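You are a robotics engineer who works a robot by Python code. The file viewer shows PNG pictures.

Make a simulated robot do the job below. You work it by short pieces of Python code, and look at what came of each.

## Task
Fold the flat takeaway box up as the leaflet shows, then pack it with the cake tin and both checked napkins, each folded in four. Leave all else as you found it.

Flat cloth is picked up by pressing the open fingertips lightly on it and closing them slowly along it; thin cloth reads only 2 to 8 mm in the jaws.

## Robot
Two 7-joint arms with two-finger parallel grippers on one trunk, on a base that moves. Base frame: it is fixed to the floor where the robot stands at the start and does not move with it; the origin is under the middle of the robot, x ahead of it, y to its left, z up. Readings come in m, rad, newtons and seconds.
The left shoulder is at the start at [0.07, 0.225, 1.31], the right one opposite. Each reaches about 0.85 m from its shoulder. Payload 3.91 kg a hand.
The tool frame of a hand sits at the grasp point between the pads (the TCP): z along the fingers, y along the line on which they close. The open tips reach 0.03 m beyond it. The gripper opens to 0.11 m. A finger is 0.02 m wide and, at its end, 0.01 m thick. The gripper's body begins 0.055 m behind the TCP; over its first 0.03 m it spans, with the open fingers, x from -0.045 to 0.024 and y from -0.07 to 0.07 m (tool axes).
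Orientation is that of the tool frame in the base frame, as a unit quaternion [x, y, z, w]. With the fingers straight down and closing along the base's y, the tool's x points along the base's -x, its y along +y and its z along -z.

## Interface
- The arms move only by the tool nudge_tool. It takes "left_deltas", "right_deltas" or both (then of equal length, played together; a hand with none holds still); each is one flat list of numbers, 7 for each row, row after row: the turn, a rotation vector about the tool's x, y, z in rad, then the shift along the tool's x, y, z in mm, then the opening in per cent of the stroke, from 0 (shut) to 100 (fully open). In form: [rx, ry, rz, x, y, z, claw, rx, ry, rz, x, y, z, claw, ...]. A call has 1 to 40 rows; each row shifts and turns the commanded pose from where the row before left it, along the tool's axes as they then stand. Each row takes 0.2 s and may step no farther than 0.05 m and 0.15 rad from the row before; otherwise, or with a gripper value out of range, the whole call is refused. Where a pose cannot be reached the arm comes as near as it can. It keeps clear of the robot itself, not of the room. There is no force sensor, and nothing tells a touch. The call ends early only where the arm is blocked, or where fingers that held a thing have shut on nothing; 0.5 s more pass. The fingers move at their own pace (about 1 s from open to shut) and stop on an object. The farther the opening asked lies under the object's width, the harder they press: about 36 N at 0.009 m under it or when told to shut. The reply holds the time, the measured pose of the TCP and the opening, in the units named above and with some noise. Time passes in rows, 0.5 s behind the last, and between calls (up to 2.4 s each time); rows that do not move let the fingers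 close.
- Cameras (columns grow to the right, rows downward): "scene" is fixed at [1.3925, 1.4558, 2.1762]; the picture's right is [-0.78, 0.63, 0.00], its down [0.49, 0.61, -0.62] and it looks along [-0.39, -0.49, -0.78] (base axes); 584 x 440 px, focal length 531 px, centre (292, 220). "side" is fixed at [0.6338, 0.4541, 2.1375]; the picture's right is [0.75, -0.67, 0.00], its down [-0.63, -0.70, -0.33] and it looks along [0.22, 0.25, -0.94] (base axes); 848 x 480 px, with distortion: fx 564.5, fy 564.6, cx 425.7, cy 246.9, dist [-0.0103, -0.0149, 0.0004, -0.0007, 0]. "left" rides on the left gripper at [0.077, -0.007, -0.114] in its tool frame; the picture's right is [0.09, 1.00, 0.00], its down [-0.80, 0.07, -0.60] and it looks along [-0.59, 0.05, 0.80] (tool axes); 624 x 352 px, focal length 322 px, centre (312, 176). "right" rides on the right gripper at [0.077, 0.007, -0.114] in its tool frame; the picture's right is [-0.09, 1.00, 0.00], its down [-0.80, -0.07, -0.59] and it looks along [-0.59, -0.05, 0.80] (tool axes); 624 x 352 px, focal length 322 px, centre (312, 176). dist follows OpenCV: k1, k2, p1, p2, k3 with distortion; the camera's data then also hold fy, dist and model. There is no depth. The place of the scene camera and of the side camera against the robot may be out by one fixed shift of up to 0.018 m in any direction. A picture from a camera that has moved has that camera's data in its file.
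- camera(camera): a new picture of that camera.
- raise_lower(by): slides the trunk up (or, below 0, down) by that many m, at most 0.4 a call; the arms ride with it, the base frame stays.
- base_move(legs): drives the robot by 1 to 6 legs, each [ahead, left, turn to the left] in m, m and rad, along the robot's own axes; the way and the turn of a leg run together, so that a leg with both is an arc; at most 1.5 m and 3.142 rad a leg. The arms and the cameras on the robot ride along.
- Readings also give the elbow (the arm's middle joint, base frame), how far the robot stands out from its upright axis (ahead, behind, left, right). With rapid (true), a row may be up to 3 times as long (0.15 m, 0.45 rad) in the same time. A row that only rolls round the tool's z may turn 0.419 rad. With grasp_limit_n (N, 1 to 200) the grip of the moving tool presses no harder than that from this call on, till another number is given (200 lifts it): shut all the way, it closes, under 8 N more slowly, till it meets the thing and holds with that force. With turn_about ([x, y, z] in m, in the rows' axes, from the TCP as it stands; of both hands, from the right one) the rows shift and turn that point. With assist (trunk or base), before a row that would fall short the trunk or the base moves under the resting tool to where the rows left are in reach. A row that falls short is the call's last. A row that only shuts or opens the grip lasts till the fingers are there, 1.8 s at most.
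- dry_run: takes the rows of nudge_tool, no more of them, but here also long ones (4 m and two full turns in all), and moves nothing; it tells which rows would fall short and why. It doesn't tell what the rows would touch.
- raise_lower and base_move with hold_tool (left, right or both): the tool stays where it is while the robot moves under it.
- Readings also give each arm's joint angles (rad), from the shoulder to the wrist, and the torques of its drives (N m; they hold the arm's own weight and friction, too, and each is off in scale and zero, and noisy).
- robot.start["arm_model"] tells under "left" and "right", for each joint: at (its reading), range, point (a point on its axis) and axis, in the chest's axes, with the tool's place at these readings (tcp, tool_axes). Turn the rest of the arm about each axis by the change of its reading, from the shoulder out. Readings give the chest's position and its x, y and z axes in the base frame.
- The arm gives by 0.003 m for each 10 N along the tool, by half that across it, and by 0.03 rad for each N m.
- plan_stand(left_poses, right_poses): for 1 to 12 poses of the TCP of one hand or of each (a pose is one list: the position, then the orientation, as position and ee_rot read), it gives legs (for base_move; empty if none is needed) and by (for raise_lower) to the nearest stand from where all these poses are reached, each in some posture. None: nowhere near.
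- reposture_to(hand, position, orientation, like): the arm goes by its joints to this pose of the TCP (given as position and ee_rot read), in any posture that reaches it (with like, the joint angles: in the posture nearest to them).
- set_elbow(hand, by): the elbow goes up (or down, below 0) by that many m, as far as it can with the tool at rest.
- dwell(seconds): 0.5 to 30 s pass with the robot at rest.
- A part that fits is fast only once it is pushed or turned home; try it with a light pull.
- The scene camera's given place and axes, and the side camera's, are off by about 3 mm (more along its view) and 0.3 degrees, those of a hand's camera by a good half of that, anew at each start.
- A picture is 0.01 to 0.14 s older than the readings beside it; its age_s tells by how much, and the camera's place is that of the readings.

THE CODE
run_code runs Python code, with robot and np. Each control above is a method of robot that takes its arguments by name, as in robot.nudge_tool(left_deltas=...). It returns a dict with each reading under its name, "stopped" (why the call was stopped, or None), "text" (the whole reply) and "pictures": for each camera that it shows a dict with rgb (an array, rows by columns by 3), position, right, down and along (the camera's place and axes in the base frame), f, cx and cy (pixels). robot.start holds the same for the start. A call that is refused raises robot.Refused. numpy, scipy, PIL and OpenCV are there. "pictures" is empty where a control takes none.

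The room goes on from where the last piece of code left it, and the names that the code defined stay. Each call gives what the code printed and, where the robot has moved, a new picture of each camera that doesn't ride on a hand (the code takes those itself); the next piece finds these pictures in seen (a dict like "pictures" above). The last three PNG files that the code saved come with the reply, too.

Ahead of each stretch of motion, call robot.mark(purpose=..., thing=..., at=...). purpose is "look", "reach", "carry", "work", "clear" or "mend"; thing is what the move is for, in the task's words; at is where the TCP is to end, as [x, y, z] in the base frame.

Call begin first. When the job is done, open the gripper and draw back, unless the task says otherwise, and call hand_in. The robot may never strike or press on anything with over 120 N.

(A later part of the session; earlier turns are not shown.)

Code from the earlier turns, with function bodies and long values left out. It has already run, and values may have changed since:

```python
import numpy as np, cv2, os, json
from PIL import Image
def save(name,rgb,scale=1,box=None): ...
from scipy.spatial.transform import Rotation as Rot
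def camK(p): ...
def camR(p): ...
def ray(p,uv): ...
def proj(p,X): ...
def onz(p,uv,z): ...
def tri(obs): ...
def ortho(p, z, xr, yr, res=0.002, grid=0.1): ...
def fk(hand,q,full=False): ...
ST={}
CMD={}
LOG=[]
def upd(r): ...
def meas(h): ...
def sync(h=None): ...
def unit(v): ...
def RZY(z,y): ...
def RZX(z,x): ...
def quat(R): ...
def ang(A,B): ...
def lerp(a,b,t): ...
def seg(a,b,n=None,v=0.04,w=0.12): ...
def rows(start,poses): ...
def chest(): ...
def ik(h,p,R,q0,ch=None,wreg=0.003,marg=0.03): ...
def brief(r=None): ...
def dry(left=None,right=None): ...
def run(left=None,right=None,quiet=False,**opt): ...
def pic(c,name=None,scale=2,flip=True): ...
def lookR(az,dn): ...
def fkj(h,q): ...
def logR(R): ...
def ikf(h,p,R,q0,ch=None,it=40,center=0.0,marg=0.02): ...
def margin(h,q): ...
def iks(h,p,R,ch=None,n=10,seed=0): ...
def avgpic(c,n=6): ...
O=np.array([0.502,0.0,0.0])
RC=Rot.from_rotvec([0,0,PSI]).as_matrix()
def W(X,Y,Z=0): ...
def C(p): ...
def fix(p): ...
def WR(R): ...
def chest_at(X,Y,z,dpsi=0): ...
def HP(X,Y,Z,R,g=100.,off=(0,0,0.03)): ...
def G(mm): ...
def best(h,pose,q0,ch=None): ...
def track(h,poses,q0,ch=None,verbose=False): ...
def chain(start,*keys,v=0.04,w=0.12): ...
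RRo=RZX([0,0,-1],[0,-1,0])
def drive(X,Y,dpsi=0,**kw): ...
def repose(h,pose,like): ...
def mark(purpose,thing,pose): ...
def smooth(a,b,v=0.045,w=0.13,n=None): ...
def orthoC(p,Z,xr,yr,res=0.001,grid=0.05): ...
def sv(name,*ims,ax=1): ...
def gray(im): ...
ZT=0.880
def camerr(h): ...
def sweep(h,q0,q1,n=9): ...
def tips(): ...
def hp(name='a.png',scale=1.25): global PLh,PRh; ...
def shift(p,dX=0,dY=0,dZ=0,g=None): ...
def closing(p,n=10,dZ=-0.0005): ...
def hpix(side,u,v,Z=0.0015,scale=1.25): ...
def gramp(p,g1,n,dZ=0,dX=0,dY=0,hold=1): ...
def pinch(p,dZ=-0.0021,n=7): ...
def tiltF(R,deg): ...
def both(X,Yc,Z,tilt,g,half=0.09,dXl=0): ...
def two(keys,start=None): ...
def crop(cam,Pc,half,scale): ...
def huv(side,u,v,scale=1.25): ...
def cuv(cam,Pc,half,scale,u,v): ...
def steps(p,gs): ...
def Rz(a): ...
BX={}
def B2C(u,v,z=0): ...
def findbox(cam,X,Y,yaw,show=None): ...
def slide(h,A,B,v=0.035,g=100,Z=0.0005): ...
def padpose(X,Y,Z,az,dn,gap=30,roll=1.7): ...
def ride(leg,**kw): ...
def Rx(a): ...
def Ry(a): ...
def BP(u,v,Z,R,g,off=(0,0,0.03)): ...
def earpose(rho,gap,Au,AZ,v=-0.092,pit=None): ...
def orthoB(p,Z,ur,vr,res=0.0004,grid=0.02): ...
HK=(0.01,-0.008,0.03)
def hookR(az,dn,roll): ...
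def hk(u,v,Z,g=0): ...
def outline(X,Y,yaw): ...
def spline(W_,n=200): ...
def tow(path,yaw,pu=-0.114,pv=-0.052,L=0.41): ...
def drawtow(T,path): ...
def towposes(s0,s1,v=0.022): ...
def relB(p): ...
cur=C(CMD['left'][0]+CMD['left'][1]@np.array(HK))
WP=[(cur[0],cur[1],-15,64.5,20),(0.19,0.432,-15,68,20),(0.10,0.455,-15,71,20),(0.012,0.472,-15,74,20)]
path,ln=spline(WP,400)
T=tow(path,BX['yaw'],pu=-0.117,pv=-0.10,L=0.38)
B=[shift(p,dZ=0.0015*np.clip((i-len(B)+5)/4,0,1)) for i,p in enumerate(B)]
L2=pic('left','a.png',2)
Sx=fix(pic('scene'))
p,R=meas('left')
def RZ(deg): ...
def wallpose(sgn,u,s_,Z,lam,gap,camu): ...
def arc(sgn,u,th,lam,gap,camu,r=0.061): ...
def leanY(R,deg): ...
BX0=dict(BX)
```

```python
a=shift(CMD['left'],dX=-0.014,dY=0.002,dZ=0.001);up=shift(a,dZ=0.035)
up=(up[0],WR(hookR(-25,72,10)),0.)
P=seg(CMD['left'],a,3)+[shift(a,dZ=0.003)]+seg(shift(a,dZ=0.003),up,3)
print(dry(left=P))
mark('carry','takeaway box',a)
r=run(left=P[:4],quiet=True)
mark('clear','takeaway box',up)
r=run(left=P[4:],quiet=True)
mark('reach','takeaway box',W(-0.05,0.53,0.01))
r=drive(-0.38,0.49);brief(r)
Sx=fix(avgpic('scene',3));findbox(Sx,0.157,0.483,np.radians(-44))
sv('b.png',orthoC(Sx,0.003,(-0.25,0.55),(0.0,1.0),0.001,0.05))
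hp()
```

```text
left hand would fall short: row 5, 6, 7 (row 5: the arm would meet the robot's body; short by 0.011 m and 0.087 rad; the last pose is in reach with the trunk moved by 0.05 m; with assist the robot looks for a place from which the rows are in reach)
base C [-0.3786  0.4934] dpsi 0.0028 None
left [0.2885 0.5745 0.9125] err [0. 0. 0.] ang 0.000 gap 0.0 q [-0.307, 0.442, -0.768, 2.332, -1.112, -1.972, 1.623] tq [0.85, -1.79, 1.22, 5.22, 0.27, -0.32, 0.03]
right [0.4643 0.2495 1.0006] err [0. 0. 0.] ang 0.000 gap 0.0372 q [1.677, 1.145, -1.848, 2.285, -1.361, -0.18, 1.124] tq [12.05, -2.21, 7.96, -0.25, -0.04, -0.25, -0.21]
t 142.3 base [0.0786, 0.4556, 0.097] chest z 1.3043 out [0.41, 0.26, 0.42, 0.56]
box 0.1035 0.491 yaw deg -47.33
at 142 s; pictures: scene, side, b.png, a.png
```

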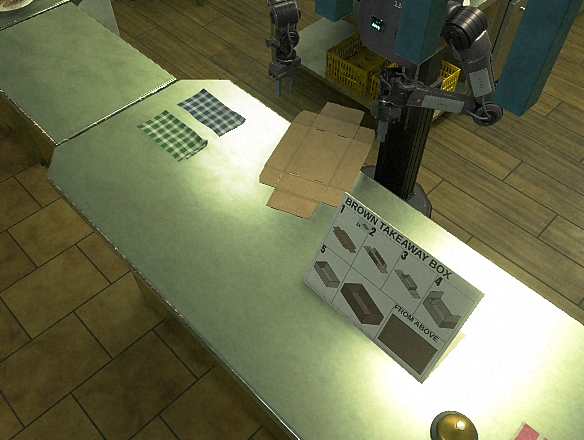

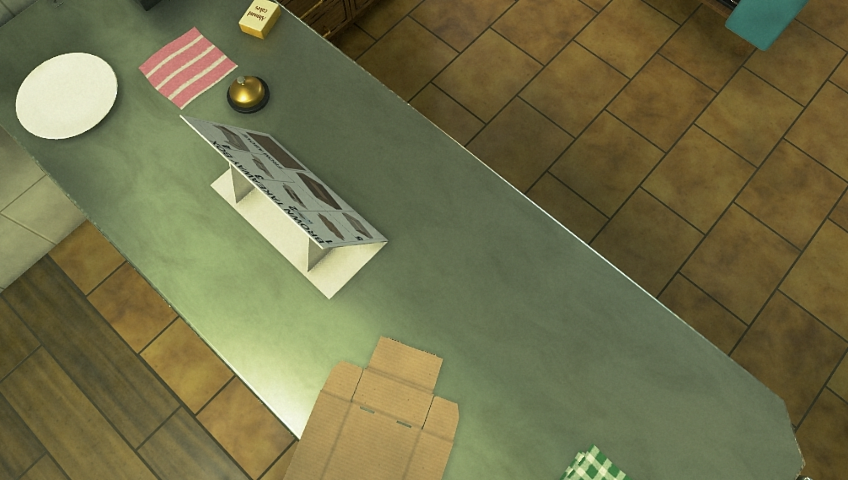

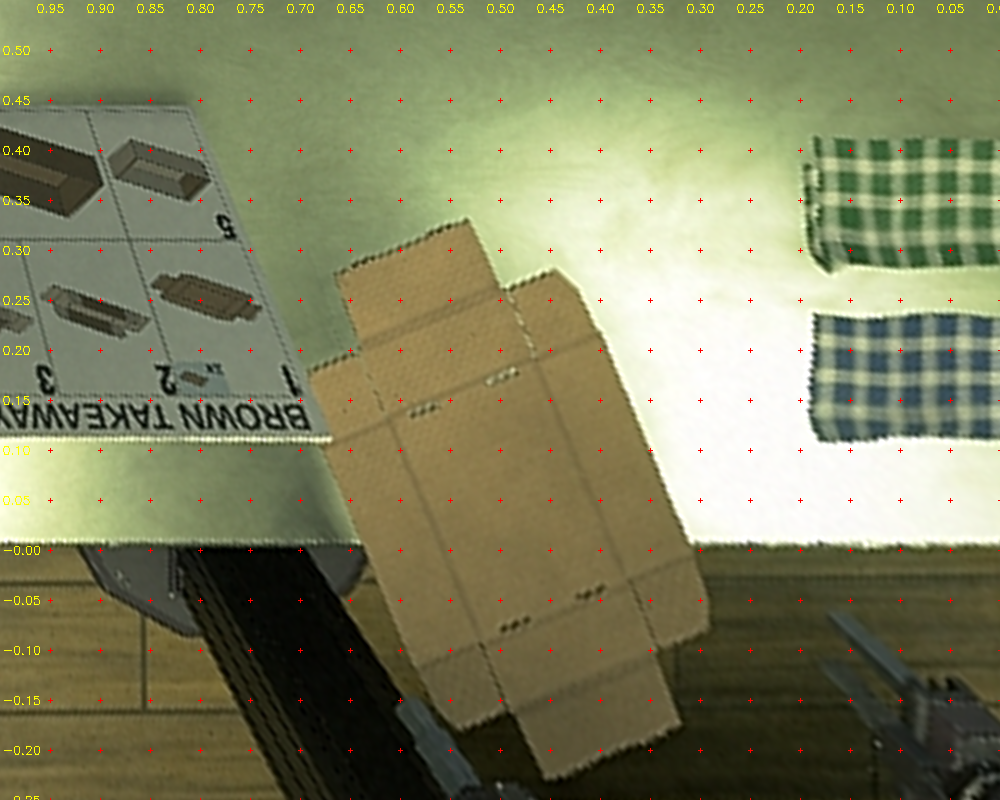

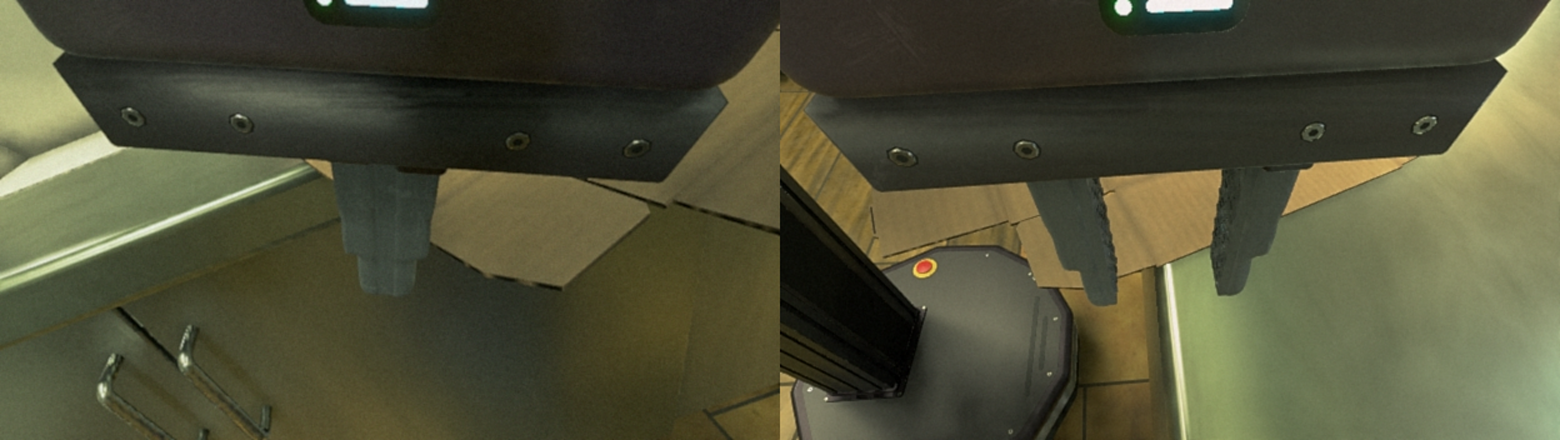

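```python
print([t for t in LOG[-2].split('\n') if 'short' in t or 'stop' in t])
findbox(Sx,0.05,0.505,np.radians(-68));Dx=fix(avgpic('side',3))
def drawblank(cam,name=None,scale=1):
    im=cv2.resize(cam['rgb'],None,fx=scale,fy=scale,interpolation=cv2.INTER_CUBIC)
    o=outline(BX['X'],BX['Y'],BX['yaw']);pts=[]
    for a_,b_ in zip(o,np.roll(o,-1,0)): pts+=[W(*(a_+(b_-a_)*t),0.003) for t in np.linspace(0,1,6)]
    for u in proj(cam,pts):
        if abs(u).max()<3000: cv2.circle(im,(int((u[0]+.5)*scale),int((u[1]+.5)*scale)),1,(255,0,0),-1)
    return im
Image.fromarray(drawblank(Sx,scale=5)[400:1200,1200:2000]).save('a.png')
sv('b.png',drawblank(PLh,scale=1.25)[::-1,::-1],drawblank(PRh,scale=1.25)[::-1,::-1])
p,R=meas('left');print(relB(p+R@np.array(HK)),C(ST['left_elbow']))
_run0=run
def run(left=None,right=None,quiet=False,check=True,**opt):
    if check:
        n=max(len(left or []),len(right or []))
        t=dry((left or [])[:40] or None,(right or [])[:40] or None) if not opt.get('rapid') else 'every row'
        if not t.startswith('every row'): raise RuntimeError(t)
    r=_run0(left,right,quiet,**opt)
    bad=[t for t in r['text'].split('\n') if 'short' in t or 'block' in t or 'click' in t]
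    if bad: print('!!',bad)
    if r['stopped'] or any('short' in t for t in bad): raise RuntimeError('call did not end as planned')
    return r
```

```text
["left hand out of reach, approached as far as the arm can: row 1 (row 1: the arm would meet the robot's body; short by 0.011 m and 0.087 rad)"]
box 0.0484 0.4926 yaw deg -68.0
[-1.53712345e-01 -1.73047424e-01  6.80770235e-05] [-0.37854102  0.8303088   0.156     ]
at 142 s; pictures: a.png, b.png
```

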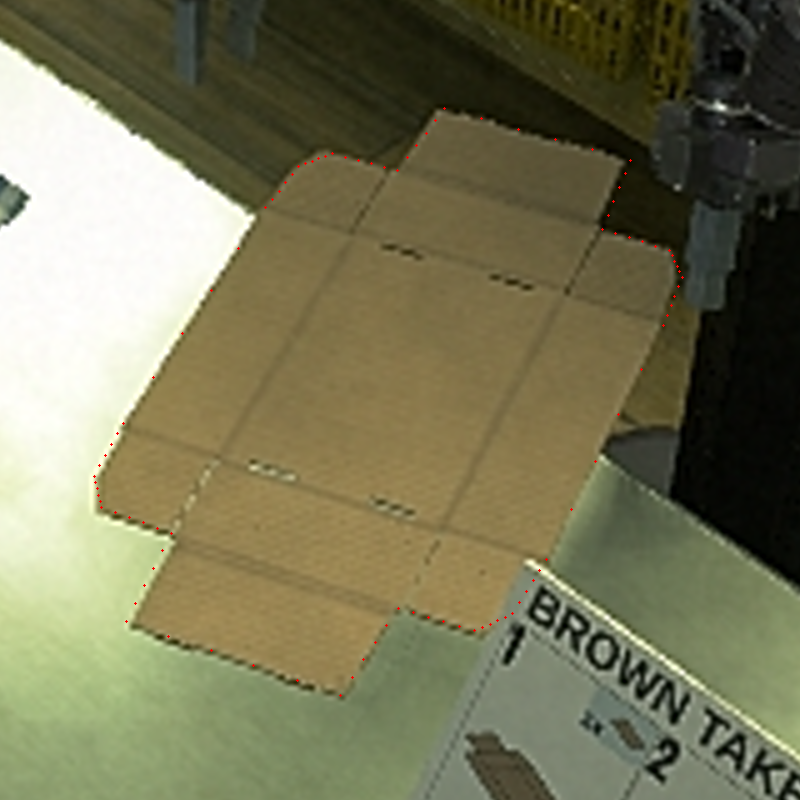

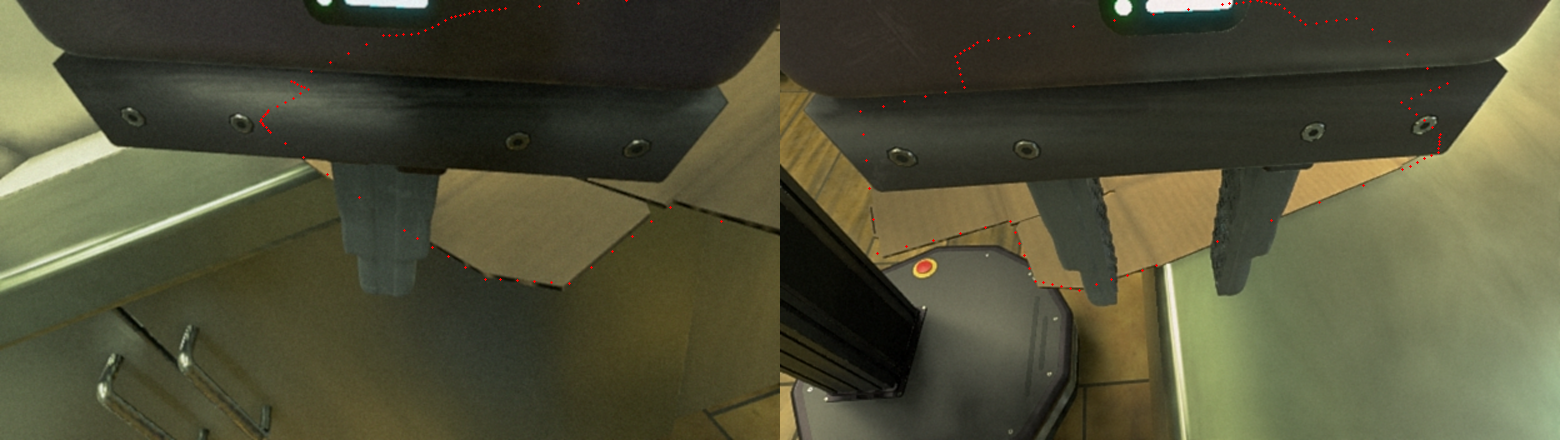

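```python
ANG={'w+':0,'w-':0,'e++':0,'e+-':0,'e-+':0,'e--':0,'o+':0,'o-':0,'s+':0,'s-':0,'i+':0,'i-':0}   # w: side v; e: (side v, end u); o,s,i: end u
def panels(A=None,bx=None):
    "name -> (origin, axis1, len1, axis2, lo2, hi2) in blank coords (v,u,z) at mid thickness"
    A=dict(ANG,**(A or {}));P={};z0=0.0017;V=np.array([1.,0,0]);U=np.array([0,1.,0]);Z=np.array([0,0,1.])
    P['base']=(np.array([-0.078,0,z0]),V,0.156,U,-0.123,0.123)
    for sv_,k in((1,'+'),(-1,'-')):
        t=np.radians(A['w'+k]);d=sv_*V*np.cos(t)+Z*np.sin(t);n=-sv_*V*np.sin(t)+Z*np.cos(t);o=np.array([sv_*0.078,0,z0])
        P['w'+k]=(o,d,0.0725,U,-0.1185,0.1185)
        for su,m in((1,'+'),(-1,'-')):
            e=np.radians(A['e'+k+m]);P['e'+k+m]=(o+su*0.1185*U,su*U*np.cos(e)+n*np.sin(e),0.0745,d,0.003,0.070)
    for su,m in((1,'+'),(-1,'-')):
        o=np.array([0,su*0.123,z0]);t=0
        for nm,ln_,hw in(('o',0.0715,0.079),('s',0.007,0.076),('i',0.072,0.074)):
            t+=np.radians(A[nm+m]);d=su*U*np.cos(t)+Z*np.sin(t);P[nm+m]=(o,d,ln_,V,-hw,hw);o=o+d*ln_
    return P
def boxpts(lo,hi,step):
    g=[np.linspace(a,b,max(2,int(np.ceil((b-a)/step))+1)) for a,b in zip(lo,hi)];X=np.array(np.meshgrid(*g,indexing='ij')).reshape(3,-1).T
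    return X[np.any((np.abs(X-lo)<1e-9)|(np.abs(X-hi)<1e-9),1)]
_F=np.r_[boxpts([-.01,0,0.012],[.01,.009,.03],0.003),boxpts([-.01,0,-.055],[.01,.018,.012],0.005)]
_B=np.r_[boxpts([-.045,-.07,-.11],[.024,.07,-.055],0.008),boxpts([.055,-.025,-.135],[.1,.025,-.095],0.01),boxpts([-.04,-.04,-.24],[.04,.04,-.11],0.015)]
def handparts(pose):
    p,R,g=pose;h=g*0.00055
    loc={'f+':_F+[0,h,0],'f-':_F*[1,-1,1]-[0,h,0],'body':_B}
    return {k:C(p+v@R.T) for k,v in loc.items()}
def clear(pose,A=None,th=0.012):
    P=panels(A);out=[]
    for k,X in handparts(pose).items():
        d=np.linalg.norm(np.c_[np.minimum(X[:,0],0),np.maximum(X[:,2],0)],axis=1)-np.where((X[:,0]>0)&(X[:,2]<0),np.minimum(X[:,0],-X[:,2]),0)
        if d.min()<th: out.append('%s:table %.0f'%(k,d.min()*1000))
        Y=(X-[BX['X'],BX['Y'],0])@Rz(BX['yaw'])
        for nm,(o,a1,l1,a2,lo,hi) in P.items():
            D=Y-o;a=D@a1;b=D@a2;c=D@np.cross(a1,a2)
            dd=np.sqrt((a-np.clip(a,0,l1))**2+(b-np.clip(b,lo,hi))**2+c**2).min()-0.0015
            if dd<th: out.append('%s:%s %.0f'%(k,nm,dd*1000))
    return ' '.join(out)
from scipy.spatial import cKDTree
def handgap(a,b):
    A_=np.concatenate(list(handparts(a).values()));B_=np.concatenate(list(handparts(b).values()));return round(cKDTree(A_).query(B_)[0].min(),3)
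def drawbox(cam,scale=1,A=None,col=(255,0,0)):
    im=cv2.resize(cam['rgb'],None,fx=scale,fy=scale,interpolation=cv2.INTER_CUBIC)
    for nm,(o,a1,l1,a2,lo,hi) in panels(A).items():
        cs=[o+a2*lo,o+a2*hi,o+a2*hi+a1*l1,o+a2*lo+a1*l1];pts=[]
        for a_,b_ in zip(cs,cs[1:]+cs[:1]): pts+=[a_+(b_-a_)*t for t in np.linspace(0,1,max(2,int(np.linalg.norm(b_-a_)/0.008)))]
        X=np.array(pts)@Rz(BX['yaw']).T+[BX['X'],BX['Y'],0];X=O+X@RC.T+[0,0,ZT]
        for u in proj(cam,X):
            if abs(u).max()<3000: cv2.circle(im,(int((u[0]+.5)*scale),int((u[1]+.5)*scale)),1,col,-1)
    return im
U1=-0.065
w1=wallpose(-1,-0.13,0.11,0.018,10,0,-1);w2=wallpose(-1,-0.085,0.105,0.008,42,50,-1);w3=wallpose(-1,U1,0.088,-0.013,52,60,-1);w4=wallpose(-1,U1,0.063,-0.014,52,60,-1)
PL=chain(CMD['left'],(w1,5),(w2,5),(w3,3),(w4,2))
TH=list(range(0,113,8));S1=[arc(-1,U1,th,np.interp(th,[0,25,112],[52,52,24]),60,-1) for th in TH]
c=B2C(0.05,0.005);HOLD=HP(c[0],c[1],-0.004,leanY(RRo,30),0,(0.01,0,0.03))
h1=shift(HOLD,dZ=0.035,dY=-0.02);h2=shift(HOLD,dZ=0.012)
PR=smooth(CMD['right'],h1,n=10)+seg(h1,h2,2)+seg(h2,HOLD,3)
for p in PL: print(clear(p))
for p,th in zip(S1[::2],TH[::2]): print(th,clear(p,{'w-':th}),handgap(p,HOLD))
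print(dry(PL+S1,PR));print(track('left',PL+S1,ST['left_joint angles'])[0])
```

```text
f+:w- 5
0 f+:w- -1 0.093
16 f+:w- -1 0.085
32 f+:w- -1 0.075
48 f+:w- 1 0.062
64 f+:w- 1 0.051
80 f+:w- 1 0.042
96 f+:w- 2 0.035
112 f+:w- 2 0.027
left hand would fall short: row 1, 2, 3, 4, 5, 6, 7, 8, 9, 10, 11, 12, 13, 14, 15, 29, 30 (row 1: the arm would meet the robot's body; short by 0.007 m and 0.157 rad; another posture of the arm reaches the last pose; with assist the robot looks for a place from which the rows are in reach)
margin 0.02 at 4 [-0.81, -0.26, -0.05, 2.49, -0.56, -1.65, 0.78] err 0.0233 elbow>0.13
at 142 s; pictures: scene, side
```

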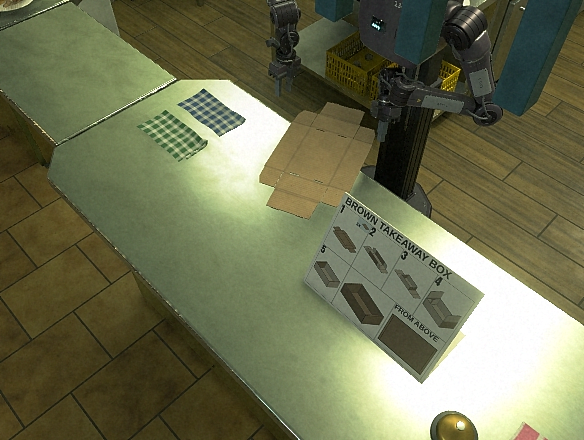

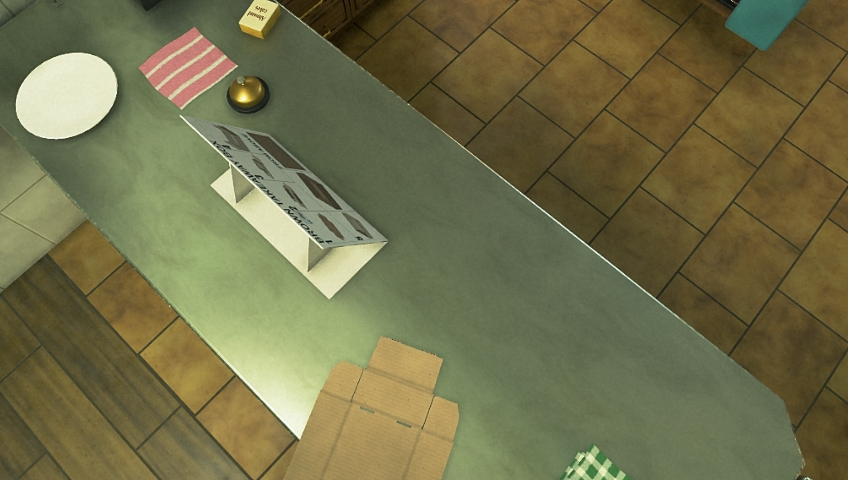

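```python
U1=-0.075
w2=wallpose(-1,-0.085,0.115,0.03,48,50,-1);w3=wallpose(-1,U1,0.088,-0.013,52,60,-1);w4=wallpose(-1,U1,0.063,-0.014,52,60,-1)
S1=[arc(-1,U1,th,np.interp(th,[0,25,112],[52,52,28]),60,-1) for th in TH]
c=B2C(0.06,0.01);HOLD=HP(c[0],c[1],-0.004,leanY(RRo,30),0,(0.01,0,0.03))
gr=wallpose(-1,-0.03,0.01,0.03,0,20,-1)
print(handgap(S1[-1],HOLD))
for bX,bY,cz in((-0.46,0.49,1.305),(-0.46,0.49,1.37),(-0.44,0.49,1.40),(-0.50,0.49,1.305)):
    ch=chest_at(bX,bY,cz)
    for m,q in iks('left',w2[0],w2[1],ch,n=16)[:3]:
        print(bX,cz,m,q,track('left',chain(w2,w3,w4)+S1+seg(S1[-1],gr),q,ch)[0])
    print('   holder',[(float(m),q.tolist()) for m,q in iks('right',HOLD[0],HOLD[1],ch)[:2]])
```

```text
0.044
-0.46 1.305 0.33 [-0.37  0.98 -0.06  2.19 -0.91 -0.08  2.2 ] margin 0.02 at 18 [0.88, 0.59, -1.06, 1.9, -1.4, -0.47, 2.98] err 0.0183 elbow>0.21
-0.46 1.305 0.29 [ 0.6   1.45 -1.3   2.22 -0.37  0.04  2.42] margin 0.02 at 18 [0.88, 0.59, -1.06, 1.9, -1.4, -0.47, 2.98] err 0.0183 elbow>0.26
-0.46 1.305 0.07 [-1.09  2.01  0.16  2.23  0.11  0.06  2.62] margin 0.02 at 0 [-1.13, 2.49, -0.09, 2.14, 0.67, 0.02, 2.83] err 0.1009 elbow>0.50
   holder [(0.51, [1.27, 0.29, -1.63, 1.06, -0.95, 0.21, 0.75]), (0.13, [0.64, -0.27, 0.26, 0.9, -1.3, -1.41, -0.33])]
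-0.46 1.37 0.51 [-0.34  0.88 -0.19  2.01 -0.85 -0.09  2.  ] margin 0.03 at 22 [1.1, 0.39, -1.48, 1.45, -1.42, -0.41, 2.97] err 0.0000 elbow>0.25
-0.46 1.37 0.47 [ 0.39  1.3  -1.22  2.04 -0.31  0.05  2.28] margin 0.03 at 22 [1.1, 0.39, -1.48, 1.45, -1.42, -0.41, 2.97] err 0.0000 elbow>0.27
   holder [(0.56, [1.14, 0.2, -1.6, 0.83, -0.91, 0.2, 0.6]), (0.28, [0.64, -0.12, -0.03, 0.73, -1.1, -1.07, -0.41])]
-0.44 1.4 0.55 [-0.41  0.84 -0.2   1.96 -0.8  -0.09  1.89] margin 0.04 at 22 [0.95, 0.39, -1.37, 1.45, -1.43, -0.55, 2.91] err 0.0000 elbow>0.26
-0.44 1.4 0.51 [ 0.29  1.27 -1.21  2.   -0.25  0.05  2.2 ] margin 0.04 at 22 [0.95, 0.39, -1.37, 1.45, -1.43, -0.55, 2.91] err 0.0000 elbow>0.28
-0.44 1.4 0.02 [ 2.95  2.02  2.54  1.99 -0.49  0.01  2.06] margin 0.02 at 0 [2.95, 2.12, 2.55, 1.9, -0.49, 0.03, 1.98] err 0.1214 elbow>0.27
   holder [(0.59, [1.06, 0.21, -1.56, 0.85, -0.88, 0.14, 0.56]), (0.3, [0.57, -0.1, -0.09, 0.76, -1.06, -1.01, -0.44])]
-0.5 1.305 0.44 [-0.13  0.99 -0.23  2.07 -0.93 -0.06  2.24] margin 0.02 at 21 [1.25, 0.43, -1.44, 1.51, -1.45, -0.27, 2.98] err 0.0030 elbow>0.21
-0.5 1.305 0.4 [ 0.62  1.35 -1.21  2.11 -0.47  0.07  2.45] margin 0.02 at 21 [1.25, 0.43, -1.44, 1.51, -1.45, -0.27, 2.98] err 0.0030 elbow>0.26
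-0.5 1.305 0.02 [-1.13  2.12  0.24  2.12  0.15  0.11  2.74] margin 0.02 at 0 [-1.13, 2.48, -0.01, 2.04, 0.6, 0.08, 2.92] err 0.1095 elbow>0.51
   holder [(0.5, [1.31, 0.14, -1.69, 0.75, -0.97, 0.36, 0.66]), (0.24, [0.82, -0.16, 0.08, 0.62, -1.16, -1.19, -0.37])]
at 142 s; pictures: none, as the robot has not moved
```

```python
mark('reach','takeaway box',w4)
r=drive(-0.455,0.50)
r=upd(robot.raise_lower(by=0.06));sync();brief(r)
w2=wallpose(-1,-0.08,0.115,0.025,48,50,1);w3=wallpose(-1,U1,0.088,-0.013,52,60,1);w4=wallpose(-1,U1,0.063,-0.014,52,60,1)
S1=[arc(-1,U1,th,np.interp(th,[0,25,112],[52,52,28]),60,1) for th in TH]
gr=wallpose(-1,-0.03,0.01,0.03,0,20,1)
print('gap',handgap(S1[-1],HOLD))
PL=smooth(CMD['left'],w2,w=0.145)
print(len(PL),[clear(p) for p in PL]);PL+=chain(w2,(w3,3),(w4,2))
print(dry(PL));print(track('left',PL+S1+seg(S1[-1],gr),ST['left_joint angles'],verbose=True)[0])
```

```text
base C [-0.4556  0.4976] dpsi -0.0012 None
STOPPED: the arm was blocked (arm near the robot's body); the commanded pose is now the measured one
left [0.2124 0.5728 0.9269] err [0. 0. 0.] ang 0.000 gap 0.0 q [-0.314, 0.436, -0.764, 2.337, -1.112, -1.979, 1.616] tq [0.75, -1.0, 0.76, 5.46, 0.02, -0.39, 0.09]
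right [0.3883 0.2478 1.0152] err [0. 0. 0.] ang 0.000 gap 0.0372 q [1.681, 1.147, -1.843, 2.29, -1.368, -0.173, 1.127] tq [12.28, -1.91, 7.7, 0.4, -0.03, -0.37, -0.19]
t 144.9 base [0.0018, 0.4525, 0.095] chest z 1.3165 out [0.42, 0.26, 0.41, 0.56]
gap 0.049
22 ['', '', '', '', '', '', '', '', '', '', '', '', '', '', '', '', '', '', '', '', '', '']
left hand would fall short: row 11, 12, 13, 14, 15, 16, 17, 18, 19, 20, 26, 27 (row 11: the arm would meet the robot's body; short by 0.008 m and 0.14 rad; another posture of the arm reaches the last pose; with assist the robot looks for a place from which the rows are in reach)
0 [-0.24  0.52 -0.84  2.35 -0.97 -1.93  1.56] 0.0 0.0 elb [-0.44  0.85  0.17] wr [-0.28  0.62  0.22]
1 [-0.17  0.58 -0.91  2.36 -0.9  -1.9   1.52] 0.0 0.0 elb [-0.42  0.87  0.18] wr [-0.28  0.62  0.22]
2 [-0.1   0.64 -0.98  2.37 -0.87 -1.87  1.5 ] 0.0 0.0 elb [-0.4   0.88  0.19] wr [-0.28  0.63  0.22]
3 [-0.    0.7  -1.06  2.38 -0.89 -1.82  1.49] 0.0 0.0 elb [-0.38  0.9   0.2 ] wr [-0.27  0.63  0.22]
4 [ 0.12  0.76 -1.16  2.39 -0.94 -1.76  1.52] 0.0 0.0 elb [-0.35  0.91  0.21] wr [-0.27  0.64  0.23]
5 [ 0.29  0.81 -1.29  2.4  -1.02 -1.69  1.58] 0.0 0.0 elb [-0.32  0.92  0.23] wr [-0.26  0.64  0.24]
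6 [ 0.51  0.83 -1.49  2.41 -1.12 -1.62  1.69] 0.0 0.0 elb [-0.28  0.93  0.25] wr [-0.25  0.64  0.24]
7 [ 0.82  0.79 -1.77  2.41 -1.22 -1.55  1.88] 0.0 0.0 elb [-0.22  0.92  0.28] wr [-0.25  0.64  0.25]
8 [ 1.2   0.62 -2.15  2.41 -1.27 -1.47  2.14] 0.0 0.0 elb [-0.15  0.88  0.34] wr [-0.25  0.62  0.25]
9 [ 1.54  0.26 -2.5   2.42 -1.16 -1.38  2.42] 0.0 0.0 elb [-0.09  0.78  0.41] wr [-0.26  0.61  0.25]
10 [ 1.51  0.13 -2.55  2.39 -1.45 -1.43  2.7 ] 0.0035 0.028 elb [-0.09  0.74  0.4 ] wr [-0.28  0.6   0.24]
11 [ 1.5   0.16 -2.55  2.39 -1.45 -1.5   2.56] 0.0102 0.081 elb [-0.09  0.75  0.4 ] wr [-0.28  0.61  0.24]
12 [ 1.49  0.18 -2.55  2.39 -1.45 -1.54  2.44] 0.0175 0.138 elb [-0.09  0.76  0.4 ] wr [-0.27  0.61  0.24]
13 [ 1.5   0.18 -2.55  2.39 -1.45 -1.57  2.33] 0.0253 0.197 elb [-0.09  0.76  0.4 ] wr [-0.27  0.61  0.24]
14 [ 1.51  0.18 -2.55  2.39 -1.45 -1.58  2.22] 0.0334 0.259 elb [-0.09  0.76  0.4 ] wr [-0.27  0.61  0.24]
15 [ 1.52  0.17 -2.55  2.4  -1.45 -1.58  2.12] 0.0417 0.322 elb [-0.09  0.76  0.41] wr [-0.27  0.61  0.24]
16 [ 1.56  0.12 -2.55  2.41 -1.45 -1.53  2.05] 0.0495 0.389 elb [-0.09  0.74  0.42] wr [-0.27  0.61  0.25]
17 [ 1.64  0.06 -2.55  2.43 -1.45 -1.39  1.97] 0.0473 0.504 elb [-0.09  0.73  0.44] wr [-0.27  0.6   0.26]
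18 [ 1.65  0.07 -2.55  2.44 -1.45 -1.39  1.88] 0.0525 0.557 elb [-0.09  0.73  0.45] wr [-0.27  0.6   0.26]
19 [ 1.66  0.07 -2.55  2.45 -1.45 -1.39  1.81] 0.0565 0.594 elb [-0.09  0.73  0.45] wr [-0.27  0.6   0.27]
20 [ 1.67  0.06 -2.55  2.45 -1.45 -1.38  1.77] 0.0586 0.618 elb [-0.09  0.73  0.45] wr [-0.27  0.6   0.27]
21 [ 1.67  0.06 -2.55  2.45 -1.45 -1.38  1.76] 0.0595 0.625 elb [-0.09  0.73  0.45] wr [-0.27  0.6   0.27]
22 [ 1.64  0.02 -2.55  2.4  -1.45 -1.38  1.79] 0.0619 0.634 elb [-0.09  0.71  0.44] wr [-0.27  0.59  0.26]
23 [ 1.61 -0.02 -2.55  2.34 -1.45 -1.38  1.82] 0.0656 0.64 elb [-0.09  0.7   0.43] wr [-0.27  0.58  0.24]
24 [ 1.56 -0.02 -2.55  2.29 -1.45 -1.42  1.82] 0.0678 0.646 elb [-0.09  0.7   0.42] wr [-0.26  0.58  0.23]
25 [ 1.56 -0.05 -2.55  2.27 -1.45 -1.42  1.84] 0.0667 0.64 elb [-0.09  0.69  0.42] wr [-0.26  0.57  0.23]
26 [ 1.57 -0.07 -2.55  2.25 -1.45 -1.42  1.86] 0.066 0.635 elb [-0.09  0.68  0.42] wr [-0.26  0.57  0.23]
27 [ 1.61 -0.07 -2.55  2.29 -1.45 -1.42  1.87] 0.0632 0.623 elb [-0.09  0.68  0.43] wr [-0.26  0.57  0.24]
28 [ 1.63 -0.07 -2.55  2.32 -1.45 -1.42  1.88] 0.0616 0.616 elb [-0.09  0.68  0.44] wr [-0.26  0.57  0.24]
29 [ 1.66 -0.08 -2.55  2.34 -1.45 -1.42  1.9 ] 0.0601 0.609 elb [-0.09  0.68  0.45] wr [-0.26  0.58  0.25]
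30 [ 1.7  -0.1  -2.55  2.36 -1.45 -1.39  1.93] 0.0581 0.607 elb [-0.09  0.68  0.46] wr [-0.26  0.58  0.26]
31 [ 1.74 -0.13 -2.55  2.38 -1.45 -1.35  1.94] 0.0556 0.605 elb [-0.09  0.67  0.47] wr [-0.27  0.58  0.26]
32 [ 1.71 -0.08 -2.55  2.37 -1.45 -1.48  2.03] 0.0573 0.58 elb [-0.09  0.68  0.46] wr [-0.26  0.58  0.26]
33 [ 1.62  0.05 -2.55  2.38 -1.45 -1.66  1.79] 0.0646 0.572 elb [-0.09  0.72  0.44] wr [-0.26  0.59  0.25]
34 [ 1.74 -0.03 -2.55  2.4  -1.3  -1.56  1.75] 0.061 0.592 elb [-0.09  0.7   0.47] wr [-0.26  0.59  0.27]
35 [ 1.87  0.84 -2.51  2.19 -0.12 -0.15 -0.16] 0.0 0.0 elb [-0.18  0.93  0.48] wr [-0.12  0.73  0.3 ]
36 [ 1.71  0.91 -2.26  2.17 -0.34 -0.18 -0.17] 0.0 0.0 elb [-0.19  0.94  0.45] wr [-0.11  0.71  0.31]
37 [ 1.6   0.9  -2.08  2.15 -0.48 -0.2  -0.14] 0.0 0.0 elb [-0.19  0.94  0.43] wr [-0.1   0.7   0.31]
38 [ 1.52  0.87 -1.95  2.13 -0.6  -0.22 -0.11] 0.0 0.0 elb [-0.18  0.93  0.42] wr [-0.09  0.68  0.32]
39 [ 1.46  0.82 -1.86  2.09 -0.7  -0.24 -0.07] 0.0 0.0 elb [-0.17  0.92  0.41] wr [-0.08  0.66  0.33]
40 [ 1.43  0.76 -1.79  2.06 -0.79 -0.25 -0.04] 0.0 0.0 elb [-0.16  0.91  0.4 ] wr [-0.07  0.65  0.33]
41 [ 1.4   0.7  -1.74  2.01 -0.86 -0.26 -0.01] 0.0 0.0 elb [-0.15  0.9   0.39] wr [-0.07  0.63  0.33]
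42 [ 1.41  0.64 -1.73  1.95 -0.98 -0.24  0.02] 0.0 0.0 elb [-0.14  0.88  0.39] wr [-0.05  0.62  0.34]
43 [ 1.43  0.58 -1.74  1.88 -1.07 -0.21  0.04] 0.0 0.0 elb [-0.13  0.87  0.4 ] wr [-0.04  0.6   0.34]
44 [ 1.45  0.52 -1.77  1.8  -1.14 -0.17  0.06] 0.0 0.0 elb [-0.12  0.85  0.4 ] wr [-0.03  0.59  0.34]
45 [ 1.49  0.45 -1.82  1.72 -1.2  -0.12  0.07] 0.0 0.0 elb [-0.11  0.83  0.41] wr [-0.02  0.57  0.33]
46 [ 1.52  0.37 -1.89  1.63 -1.24 -0.06  0.08] 0.0 0.0 elb [-0.1   0.81  0.42] wr [-0.    0.56  0.32]
margin 0.02 at 10 [1.51, 0.13, -2.55, 2.39, -1.45, -1.43, 2.7] err 0.1324 elbow>0.17
at 145 s; pictures: scene, side
```

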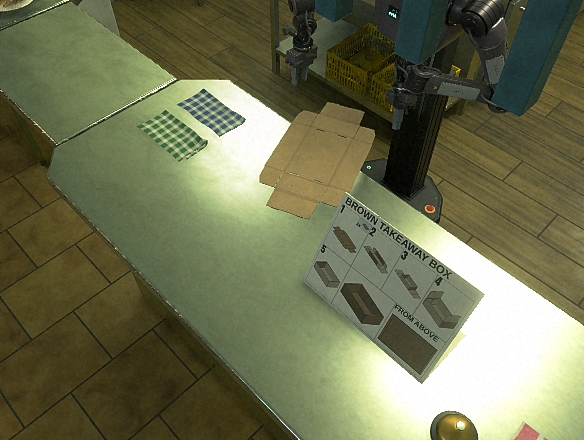

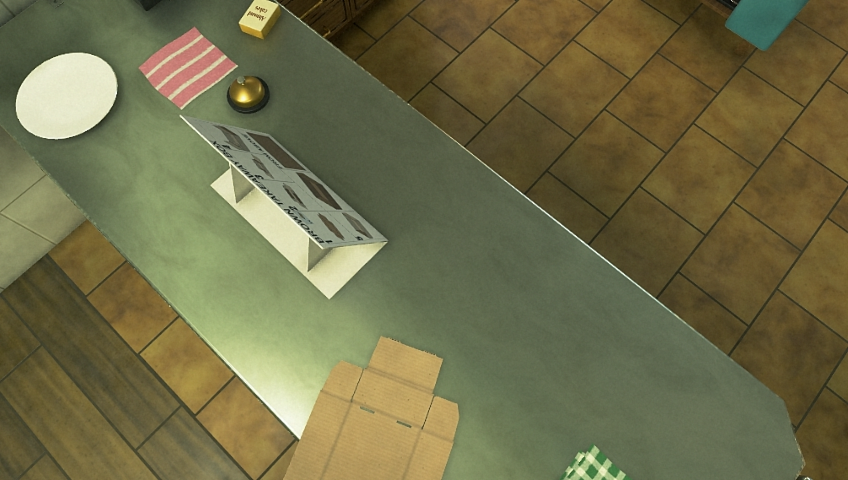

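```python
RDN=RZX([0,0,-1],[1,0,0])
def swtw(Rw):
    R=RC.T@Rw;z=R[:,2];ax=np.cross([0,0,-1.],z);s_=np.linalg.norm(ax);a=np.arctan2(s_,-z[2]);sw=ax/s_*a if s_>1e-9 else np.zeros(3)
    x=Rot.from_rotvec(sw).as_matrix().T@R[:,0];return sw,np.degrees(np.arctan2(x[1],x[0]))
def ori(az,lean=0,to=0):
    "camera toward az; hand's top leans by lean toward direction to (deg, counter frame)"
    t=np.radians(to);return Rot.from_rotvec(np.radians(lean)*np.array([-np.sin(t),np.cos(t),0])).as_matrix()@RZ(az)@RDN
def flow(keys,v=0.04,w=0.13,n=None,turn=None,ease=0.15):
    "smooth path of the tip point through poses; swing and twist interpolated apart. turn: twist steps in deg"
    from scipy.interpolate import PchipInterpolator
    X=[];az0=None
    for i,(p,R,g) in enumerate(keys):
        sw,az=swtw(R)
        if az0 is not None:
            d=(az-az0+180)%360-180
            if turn is not None and turn[i-1] is not None: d+=360*round((turn[i-1]-d)/360)
            az=az0+d
        az0=az;X.append(np.r_[p+R[:,2]*0.03,sw[:2],np.radians(az),g])
    X=np.array(X);dX=np.diff(X,axis=0)
    d=np.maximum(np.linalg.norm(dX[:,:3],axis=1)/v,np.linalg.norm(dX[:,3:6],axis=1)/w)+1e-3;T=np.r_[0,np.cumsum(d)]
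    f=PchipInterpolator(T,X)
    def make(n):
        t=(np.arange(n)+0.5)/n;wt=np.minimum(1,np.minimum(t,1-t)/ease+0.15);c=np.cumsum(wt)/wt.sum();out=[]
        for x in f(c*T[-1]):
            R=WR(Rot.from_rotvec([x[3],x[4],0]).as_matrix()@Rz(x[5])@RDN);out.append((x[:3]-R[:,2]*0.03,R,float(x[6])))
        return out
    n=n or int(np.ceil(T[-1]*1.15))+1
    while True:
        out=make(n);al=[keys[0]]+out
        if all(np.linalg.norm(a[0]-b[0])<0.049 and ang(a[1],b[1])<0.148 for a,b in zip(al,al[1:])): return out
        n+=1
print(swtw(CMD['left'][1]),swtw(w2[1]),C(w2[0]))
k1=HP(-0.17,0.655,0.035,ori(150,12,120),0)
PL=flow([CMD['left'],k1,w2,w3,w4],w=0.14)
print(len(PL),[clear(p) for p in PL])
print(dry(PL));print(track('left',PL+S1+seg(S1[-1],gr),ST['left_joint angles'])[0])
h1=shift(HOLD,dZ=0.04,dY=-0.025);h2=shift(HOLD,dZ=0.012)
PR=flow([CMD['right'],h1,h2],n=len(PL)-3)+seg(h2,HOLD,3)
print([clear(p) for p in PR]);print(dry(PL+S1[:40-len(PL)],PR))
```

```text
(array([ 0.25297177, -0.36262373,  0.        ]), np.float64(162.24387019574334)) (array([-0.77676302, -0.31381164, -0.        ]), np.float64(21.99866909316441)) [-0.10015625  0.64677345  0.06365254]
32 ['', '', '', '', '', '', '', '', '', '', '', '', '', '', '', '', '', '', '', '', '', '', '', '', '', '', '', '', '', '', 'f-:w- 10', 'f-:w- 5']
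left hand would fall short: row 1, 2, 3, 4, 5, 6, 7, 8, 9, 10, 11, 12, 13, 14, 15, 24, 25 (row 1: the arm would meet the robot's body; short by 0.004 m and 0.017 rad; another posture of the arm reaches the last pose; with assist the robot looks for a place from which the rows are in reach)
margin 0.02 at 18 [-0.38, -0.38, 0.08, 2.3, 0.78, -1.91, -2.98] err 0.0797 elbow>0.14
['', '', '', '', '', '', '', '', '', '', '', '', '', '', '', '', '', '', '', '', '', '', '', '', '', '', '', 'f+:table 11 f+:base 8 f-:table 11 f-:base 8', 'f+:table 8 f+:base 5 f-:table 8 f-:base 5', 'f+:table 4 f+:base 1 f-:table 4 f-:base 1', 'f+:table 0 f+:base -1 f-:table 0 f-:base -1', 'f+:table -4 f+:base -1 f-:table -4 f-:base -1']
left hand would fall short: row 1, 2, 3, 4, 5, 6, 7, 8, 9, 10, 11, 12, 13, 14, 15, 24, 25, 40 (row 1: the arm would meet the robot's body; short by 0.004 m and 0.017 rad; another posture of the arm reaches the last pose; with assist the robot looks for a place from which the rows are in reach)
at 145 s; pictures: scene, side
```

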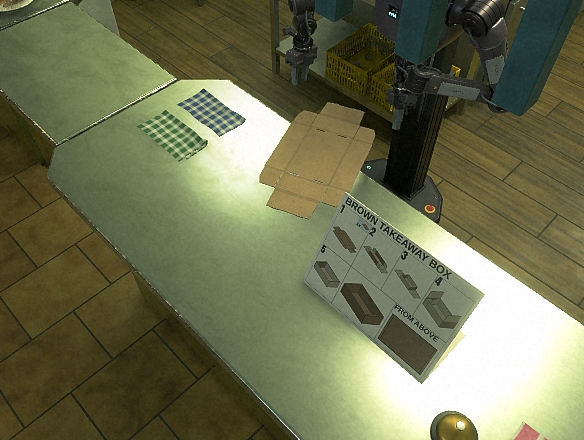

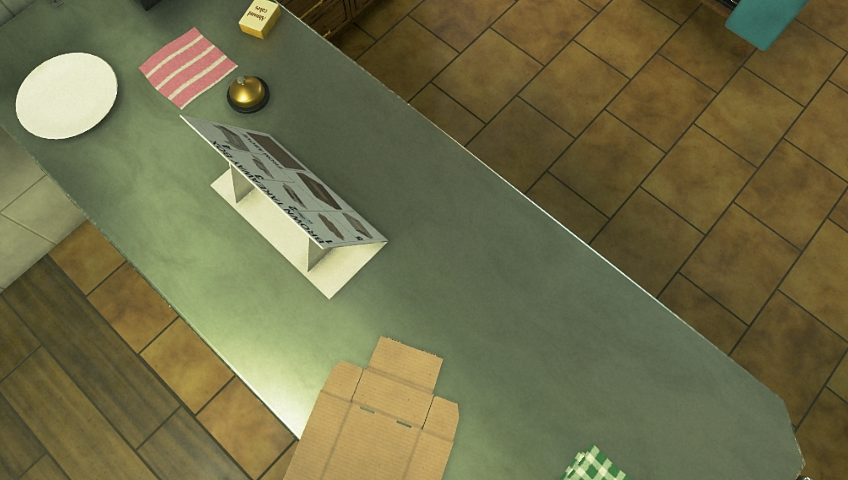

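```python
w2=wallpose(-1,-0.08,0.125,0.04,48,0,1)
o=iks('left',w2[0],w2[1],n=16);print(o)
for m,q in o[:2]:
    print(q,track('left',chain(w2,w3,w4)+S1+seg(S1[-1],gr),q)[0]);sweep('left',ST['left_joint angles'],q,7)
    cp,cR=chest()
    for t in np.linspace(0,1,9):
        P_,R_,_,_=fkj('left',np.array(ST['left_joint angles'])*(1-t)+q*t);print(clear((cp+cR@P_,cR@R_,0),th=0.03),end='|')
    print()
```

```text
[(np.float64(0.37), array([-0.46,  1.07, -0.05,  2.15, -0.8 ,  0.  , -0.99])), (np.float64(0.34), array([ 0.66,  1.48, -1.43,  2.17, -0.29,  0.1 , -0.78])), (np.float64(0.05), array([-1.1 ,  2.04,  0.06,  2.18,  0.22,  0.11, -0.56]))]
[-0.46  1.07 -0.05  2.15 -0.8   0.   -0.99] margin 0.16 at 22 [1.45, 0.39, -1.79, 1.62, -1.31, -0.12, 0.04] err 0.0000 elbow>0.24
0.00 tip [-0.23  0.6   0.02] wrist [-0.28  0.62  0.22] elb [-0.46  0.83  0.17]
0.17 tip [-0.23  0.61 -0.02] wrist [-0.26  0.66  0.2 ] elb [-0.46  0.86  0.18]
0.33 tip [-0.22  0.62 -0.04] wrist [-0.25  0.7   0.19] elb [-0.46  0.89  0.2 ]
0.50 tip [-0.2   0.62 -0.05] wrist [-0.23  0.74  0.19] elb [-0.45  0.92  0.22]
0.67 tip [-0.17  0.63 -0.04] wrist [-0.22  0.78  0.2 ] elb [-0.45  0.94  0.25]
0.83 tip [-0.13  0.64 -0.01] wrist [-0.2   0.82  0.22] elb [-0.44  0.96  0.27]
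1.00 tip [-0.1   0.65  0.04] wrist [-0.18  0.85  0.24] elb [-0.43  0.98  0.3 ]
|||||||||
[ 0.66  1.48 -1.43  2.17 -0.29  0.1  -0.78] margin 0.17 at 22 [1.47, 0.38, -1.81, 1.62, -1.29, -0.11, 0.05] err 0.0000 elbow>0.31
0.00 tip [-0.23  0.6   0.02] wrist [-0.28  0.62  0.22] elb [-0.46  0.83  0.17]
0.17 tip [-0.22  0.58 -0.01] wrist [-0.26  0.64  0.21] elb [-0.41  0.88  0.18]
0.33 tip [-0.21  0.57 -0.03] wrist [-0.25  0.66  0.2 ] elb [-0.37  0.92  0.21]
0.50 tip [-0.2   0.58 -0.04] wrist [-0.23  0.7   0.2 ] elb [-0.34  0.95  0.26]
0.67 tip [-0.17  0.59 -0.03] wrist [-0.21  0.74  0.2 ] elb [-0.33  0.98  0.3 ]
0.83 tip [-0.13  0.62 -0.01] wrist [-0.19  0.8   0.22] elb [-0.33  1.    0.36]
1.00 tip [-0.1   0.65  0.04] wrist [-0.19  0.85  0.24] elb [-0.35  1.01  0.4 ]
||f+:e-- 24|f+:e-- 17 f-:e-- 29|f+:e-- 17 f-:e-- 26|f+:e-- 19|f+:w- 27 f+:e-- 22|f+:w- 29||
at 145 s; pictures: none, as the robot has not moved
```

```python
q,e1,e2=ikf('left',w2[0],w2[1],[-0.1,1.2,-0.55,2.16,-0.6,0.05,-0.88]);print(q.round(2),e1)
cp,cR=chest()
for t in np.linspace(0,1,9):
    P_,R_,_,_=fkj('left',np.array(ST['left_joint angles'])*(1-t)+q*t);print(clear((cp+cR@P_,cR@R_,0),th=0.03),end='|')
r=upd(robot.reposture_to(hand='left',position=w2[0].tolist(),orientation=quat(w2[1]),like=q.tolist()));CMD['left']=w2;brief(r)
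w2b=wallpose(-1,-0.078,0.108,0.015,51,60,1)
PL=flow([CMD['left'],w2b,w3,w4],n=12)
PR=flow([CMD['right'],h1,h2],n=10)+seg(h2,HOLD,3)
print([clear(p) for p in PL]);print(dry(PL+[PL[-1]]+S1,PR))
Sx=fix(pic('scene'));findbox(Sx,BX['X'],BX['Y'],BX['yaw'])
```

```text
[-0.22  1.39 -0.47  2.17 -0.45  0.08 -0.85] 1.1372691297910477e-07
|||||||||left [0.3287 0.6587 0.9405] err [-0.4  0.5  0.4] ang 0.003 gap 0.0 q [-0.253, 1.4, -0.454, 2.19, -0.438, 0.07, -0.848] tq [3.63, 6.95, 5.22, 3.39, 1.41, 0.61, 0.12]
right [0.3874 0.249  1.0153] err [-0.9  1.2  0.1] ang 0.002 gap 0.0372 q [1.681, 1.148, -1.843, 2.292, -1.368, -0.173, 1.129] tq [12.26, -1.6, 8.22, -0.36, -0.15, -0.37, -0.17]
t 148.3 base [0.0017, 0.4525, 0.095] chest z 1.3161 out [0.41, 0.26, 0.59, 0.56]
['', '', '', '', '', '', '', '', '', '', 'f-:w- 8', 'f-:w- 5']
every row is in reach
box 0.0481 0.4929 yaw deg -67.99
at 148 s; pictures: scene, side
```

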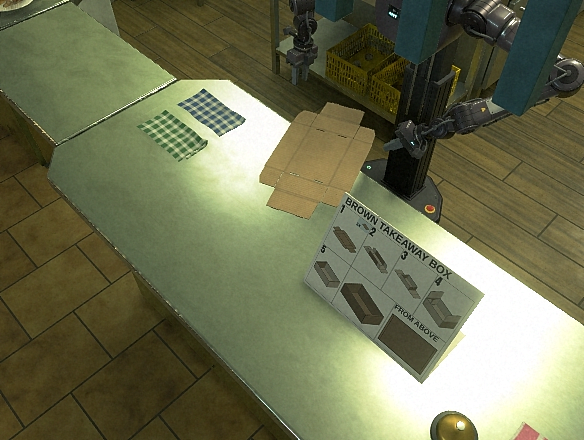

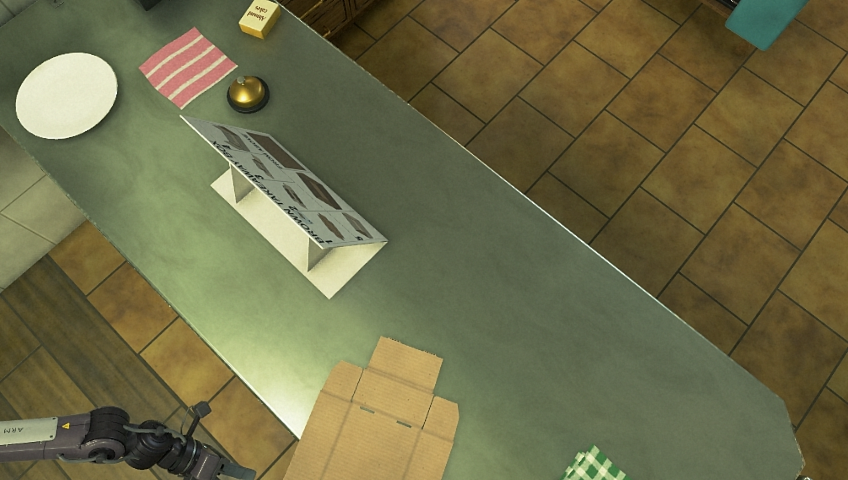

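```python
import inspect
hp('a.png')
sc=pic('scene');sd=pic('side')
save('b.png',drawbox(fix(sc),2))
save('c.png',drawbox(fix(sd),1.5))
tips()
for p in PL[::2]+[PL[-1]]: print((C(p[0]+p[1][:,2]*0.03)*1000).round(0),round(p[2]*1.1),clear(p))
print()
for p in PR[::2]+[PR[-1]]: print((C(p[0]+p[1][:,2]*0.03)*1000).round(0),round(p[2]*1.1),clear(p))
print()
for p in S1: print((C(p[0]+p[1][:,2]*0.03)*1000).round(0),round(p[2]*1.1),handgap(p,PR[-1]))
```

```text
left tipC [-102.2  651.4   40.4] cmd [-101.8  650.9   40. ] rot err [ 0.001 -0.002 -0.002] gap 0.0
right tipC [-87.6 258.6 105.5] cmd [-86.9 257.4 105.4] rot err [-0.001 -0.001 -0.   ] gap 0.0372
[-100.  647.   40.] 9 
[-92. 630.  39.] 47 
[-86. 617.  38.] 60 
[-80. 608.  21.] 60 
[-75. 599.  10.] 60 
[-69. 582.  10.] 60 f-:w- 8
[-67. 578.  10.] 60 f-:w- 5

[-68. 270. 105.] 33 
[  2. 326. 100.] 19 
[ 55. 379.  88.] 9 
[ 90. 430.  69.] 3 
[107. 480.  46.] 0 
[108. 514.  13.] 0 f+:table 8 f+:base 5 f-:table 8 f-:base 5
[108. 514.   5.] 0 f+:table 0 f+:base -1 f-:table 0 f-:base -1
[108. 514.   1.] 0 f+:table -4 f+:base -1 f-:table -4 f-:base -1

[-66. 576.  24.] 60 0.107
[-66. 576.  32.] 60 0.103
[-66. 575.  41.] 60 0.1
[-65. 573.  49.] 60 0.096
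[-63. 568.  56.] 60 0.091
[-61. 563.  62.] 60 0.086
[-59. 557.  68.] 60 0.081
[-56. 551.  73.] 60 0.076
[-53. 543.  76.] 60 0.071
[-50. 535.  79.] 60 0.067
[-46. 527.  81.] 60 0.063
[-43. 519.  81.] 60 0.06
[-40. 510.  80.] 60 0.056
[-36. 502.  78.] 60 0.052
[-33. 494.  75.] 60 0.049
at 148 s; pictures: a.png, b.png, c.png
```

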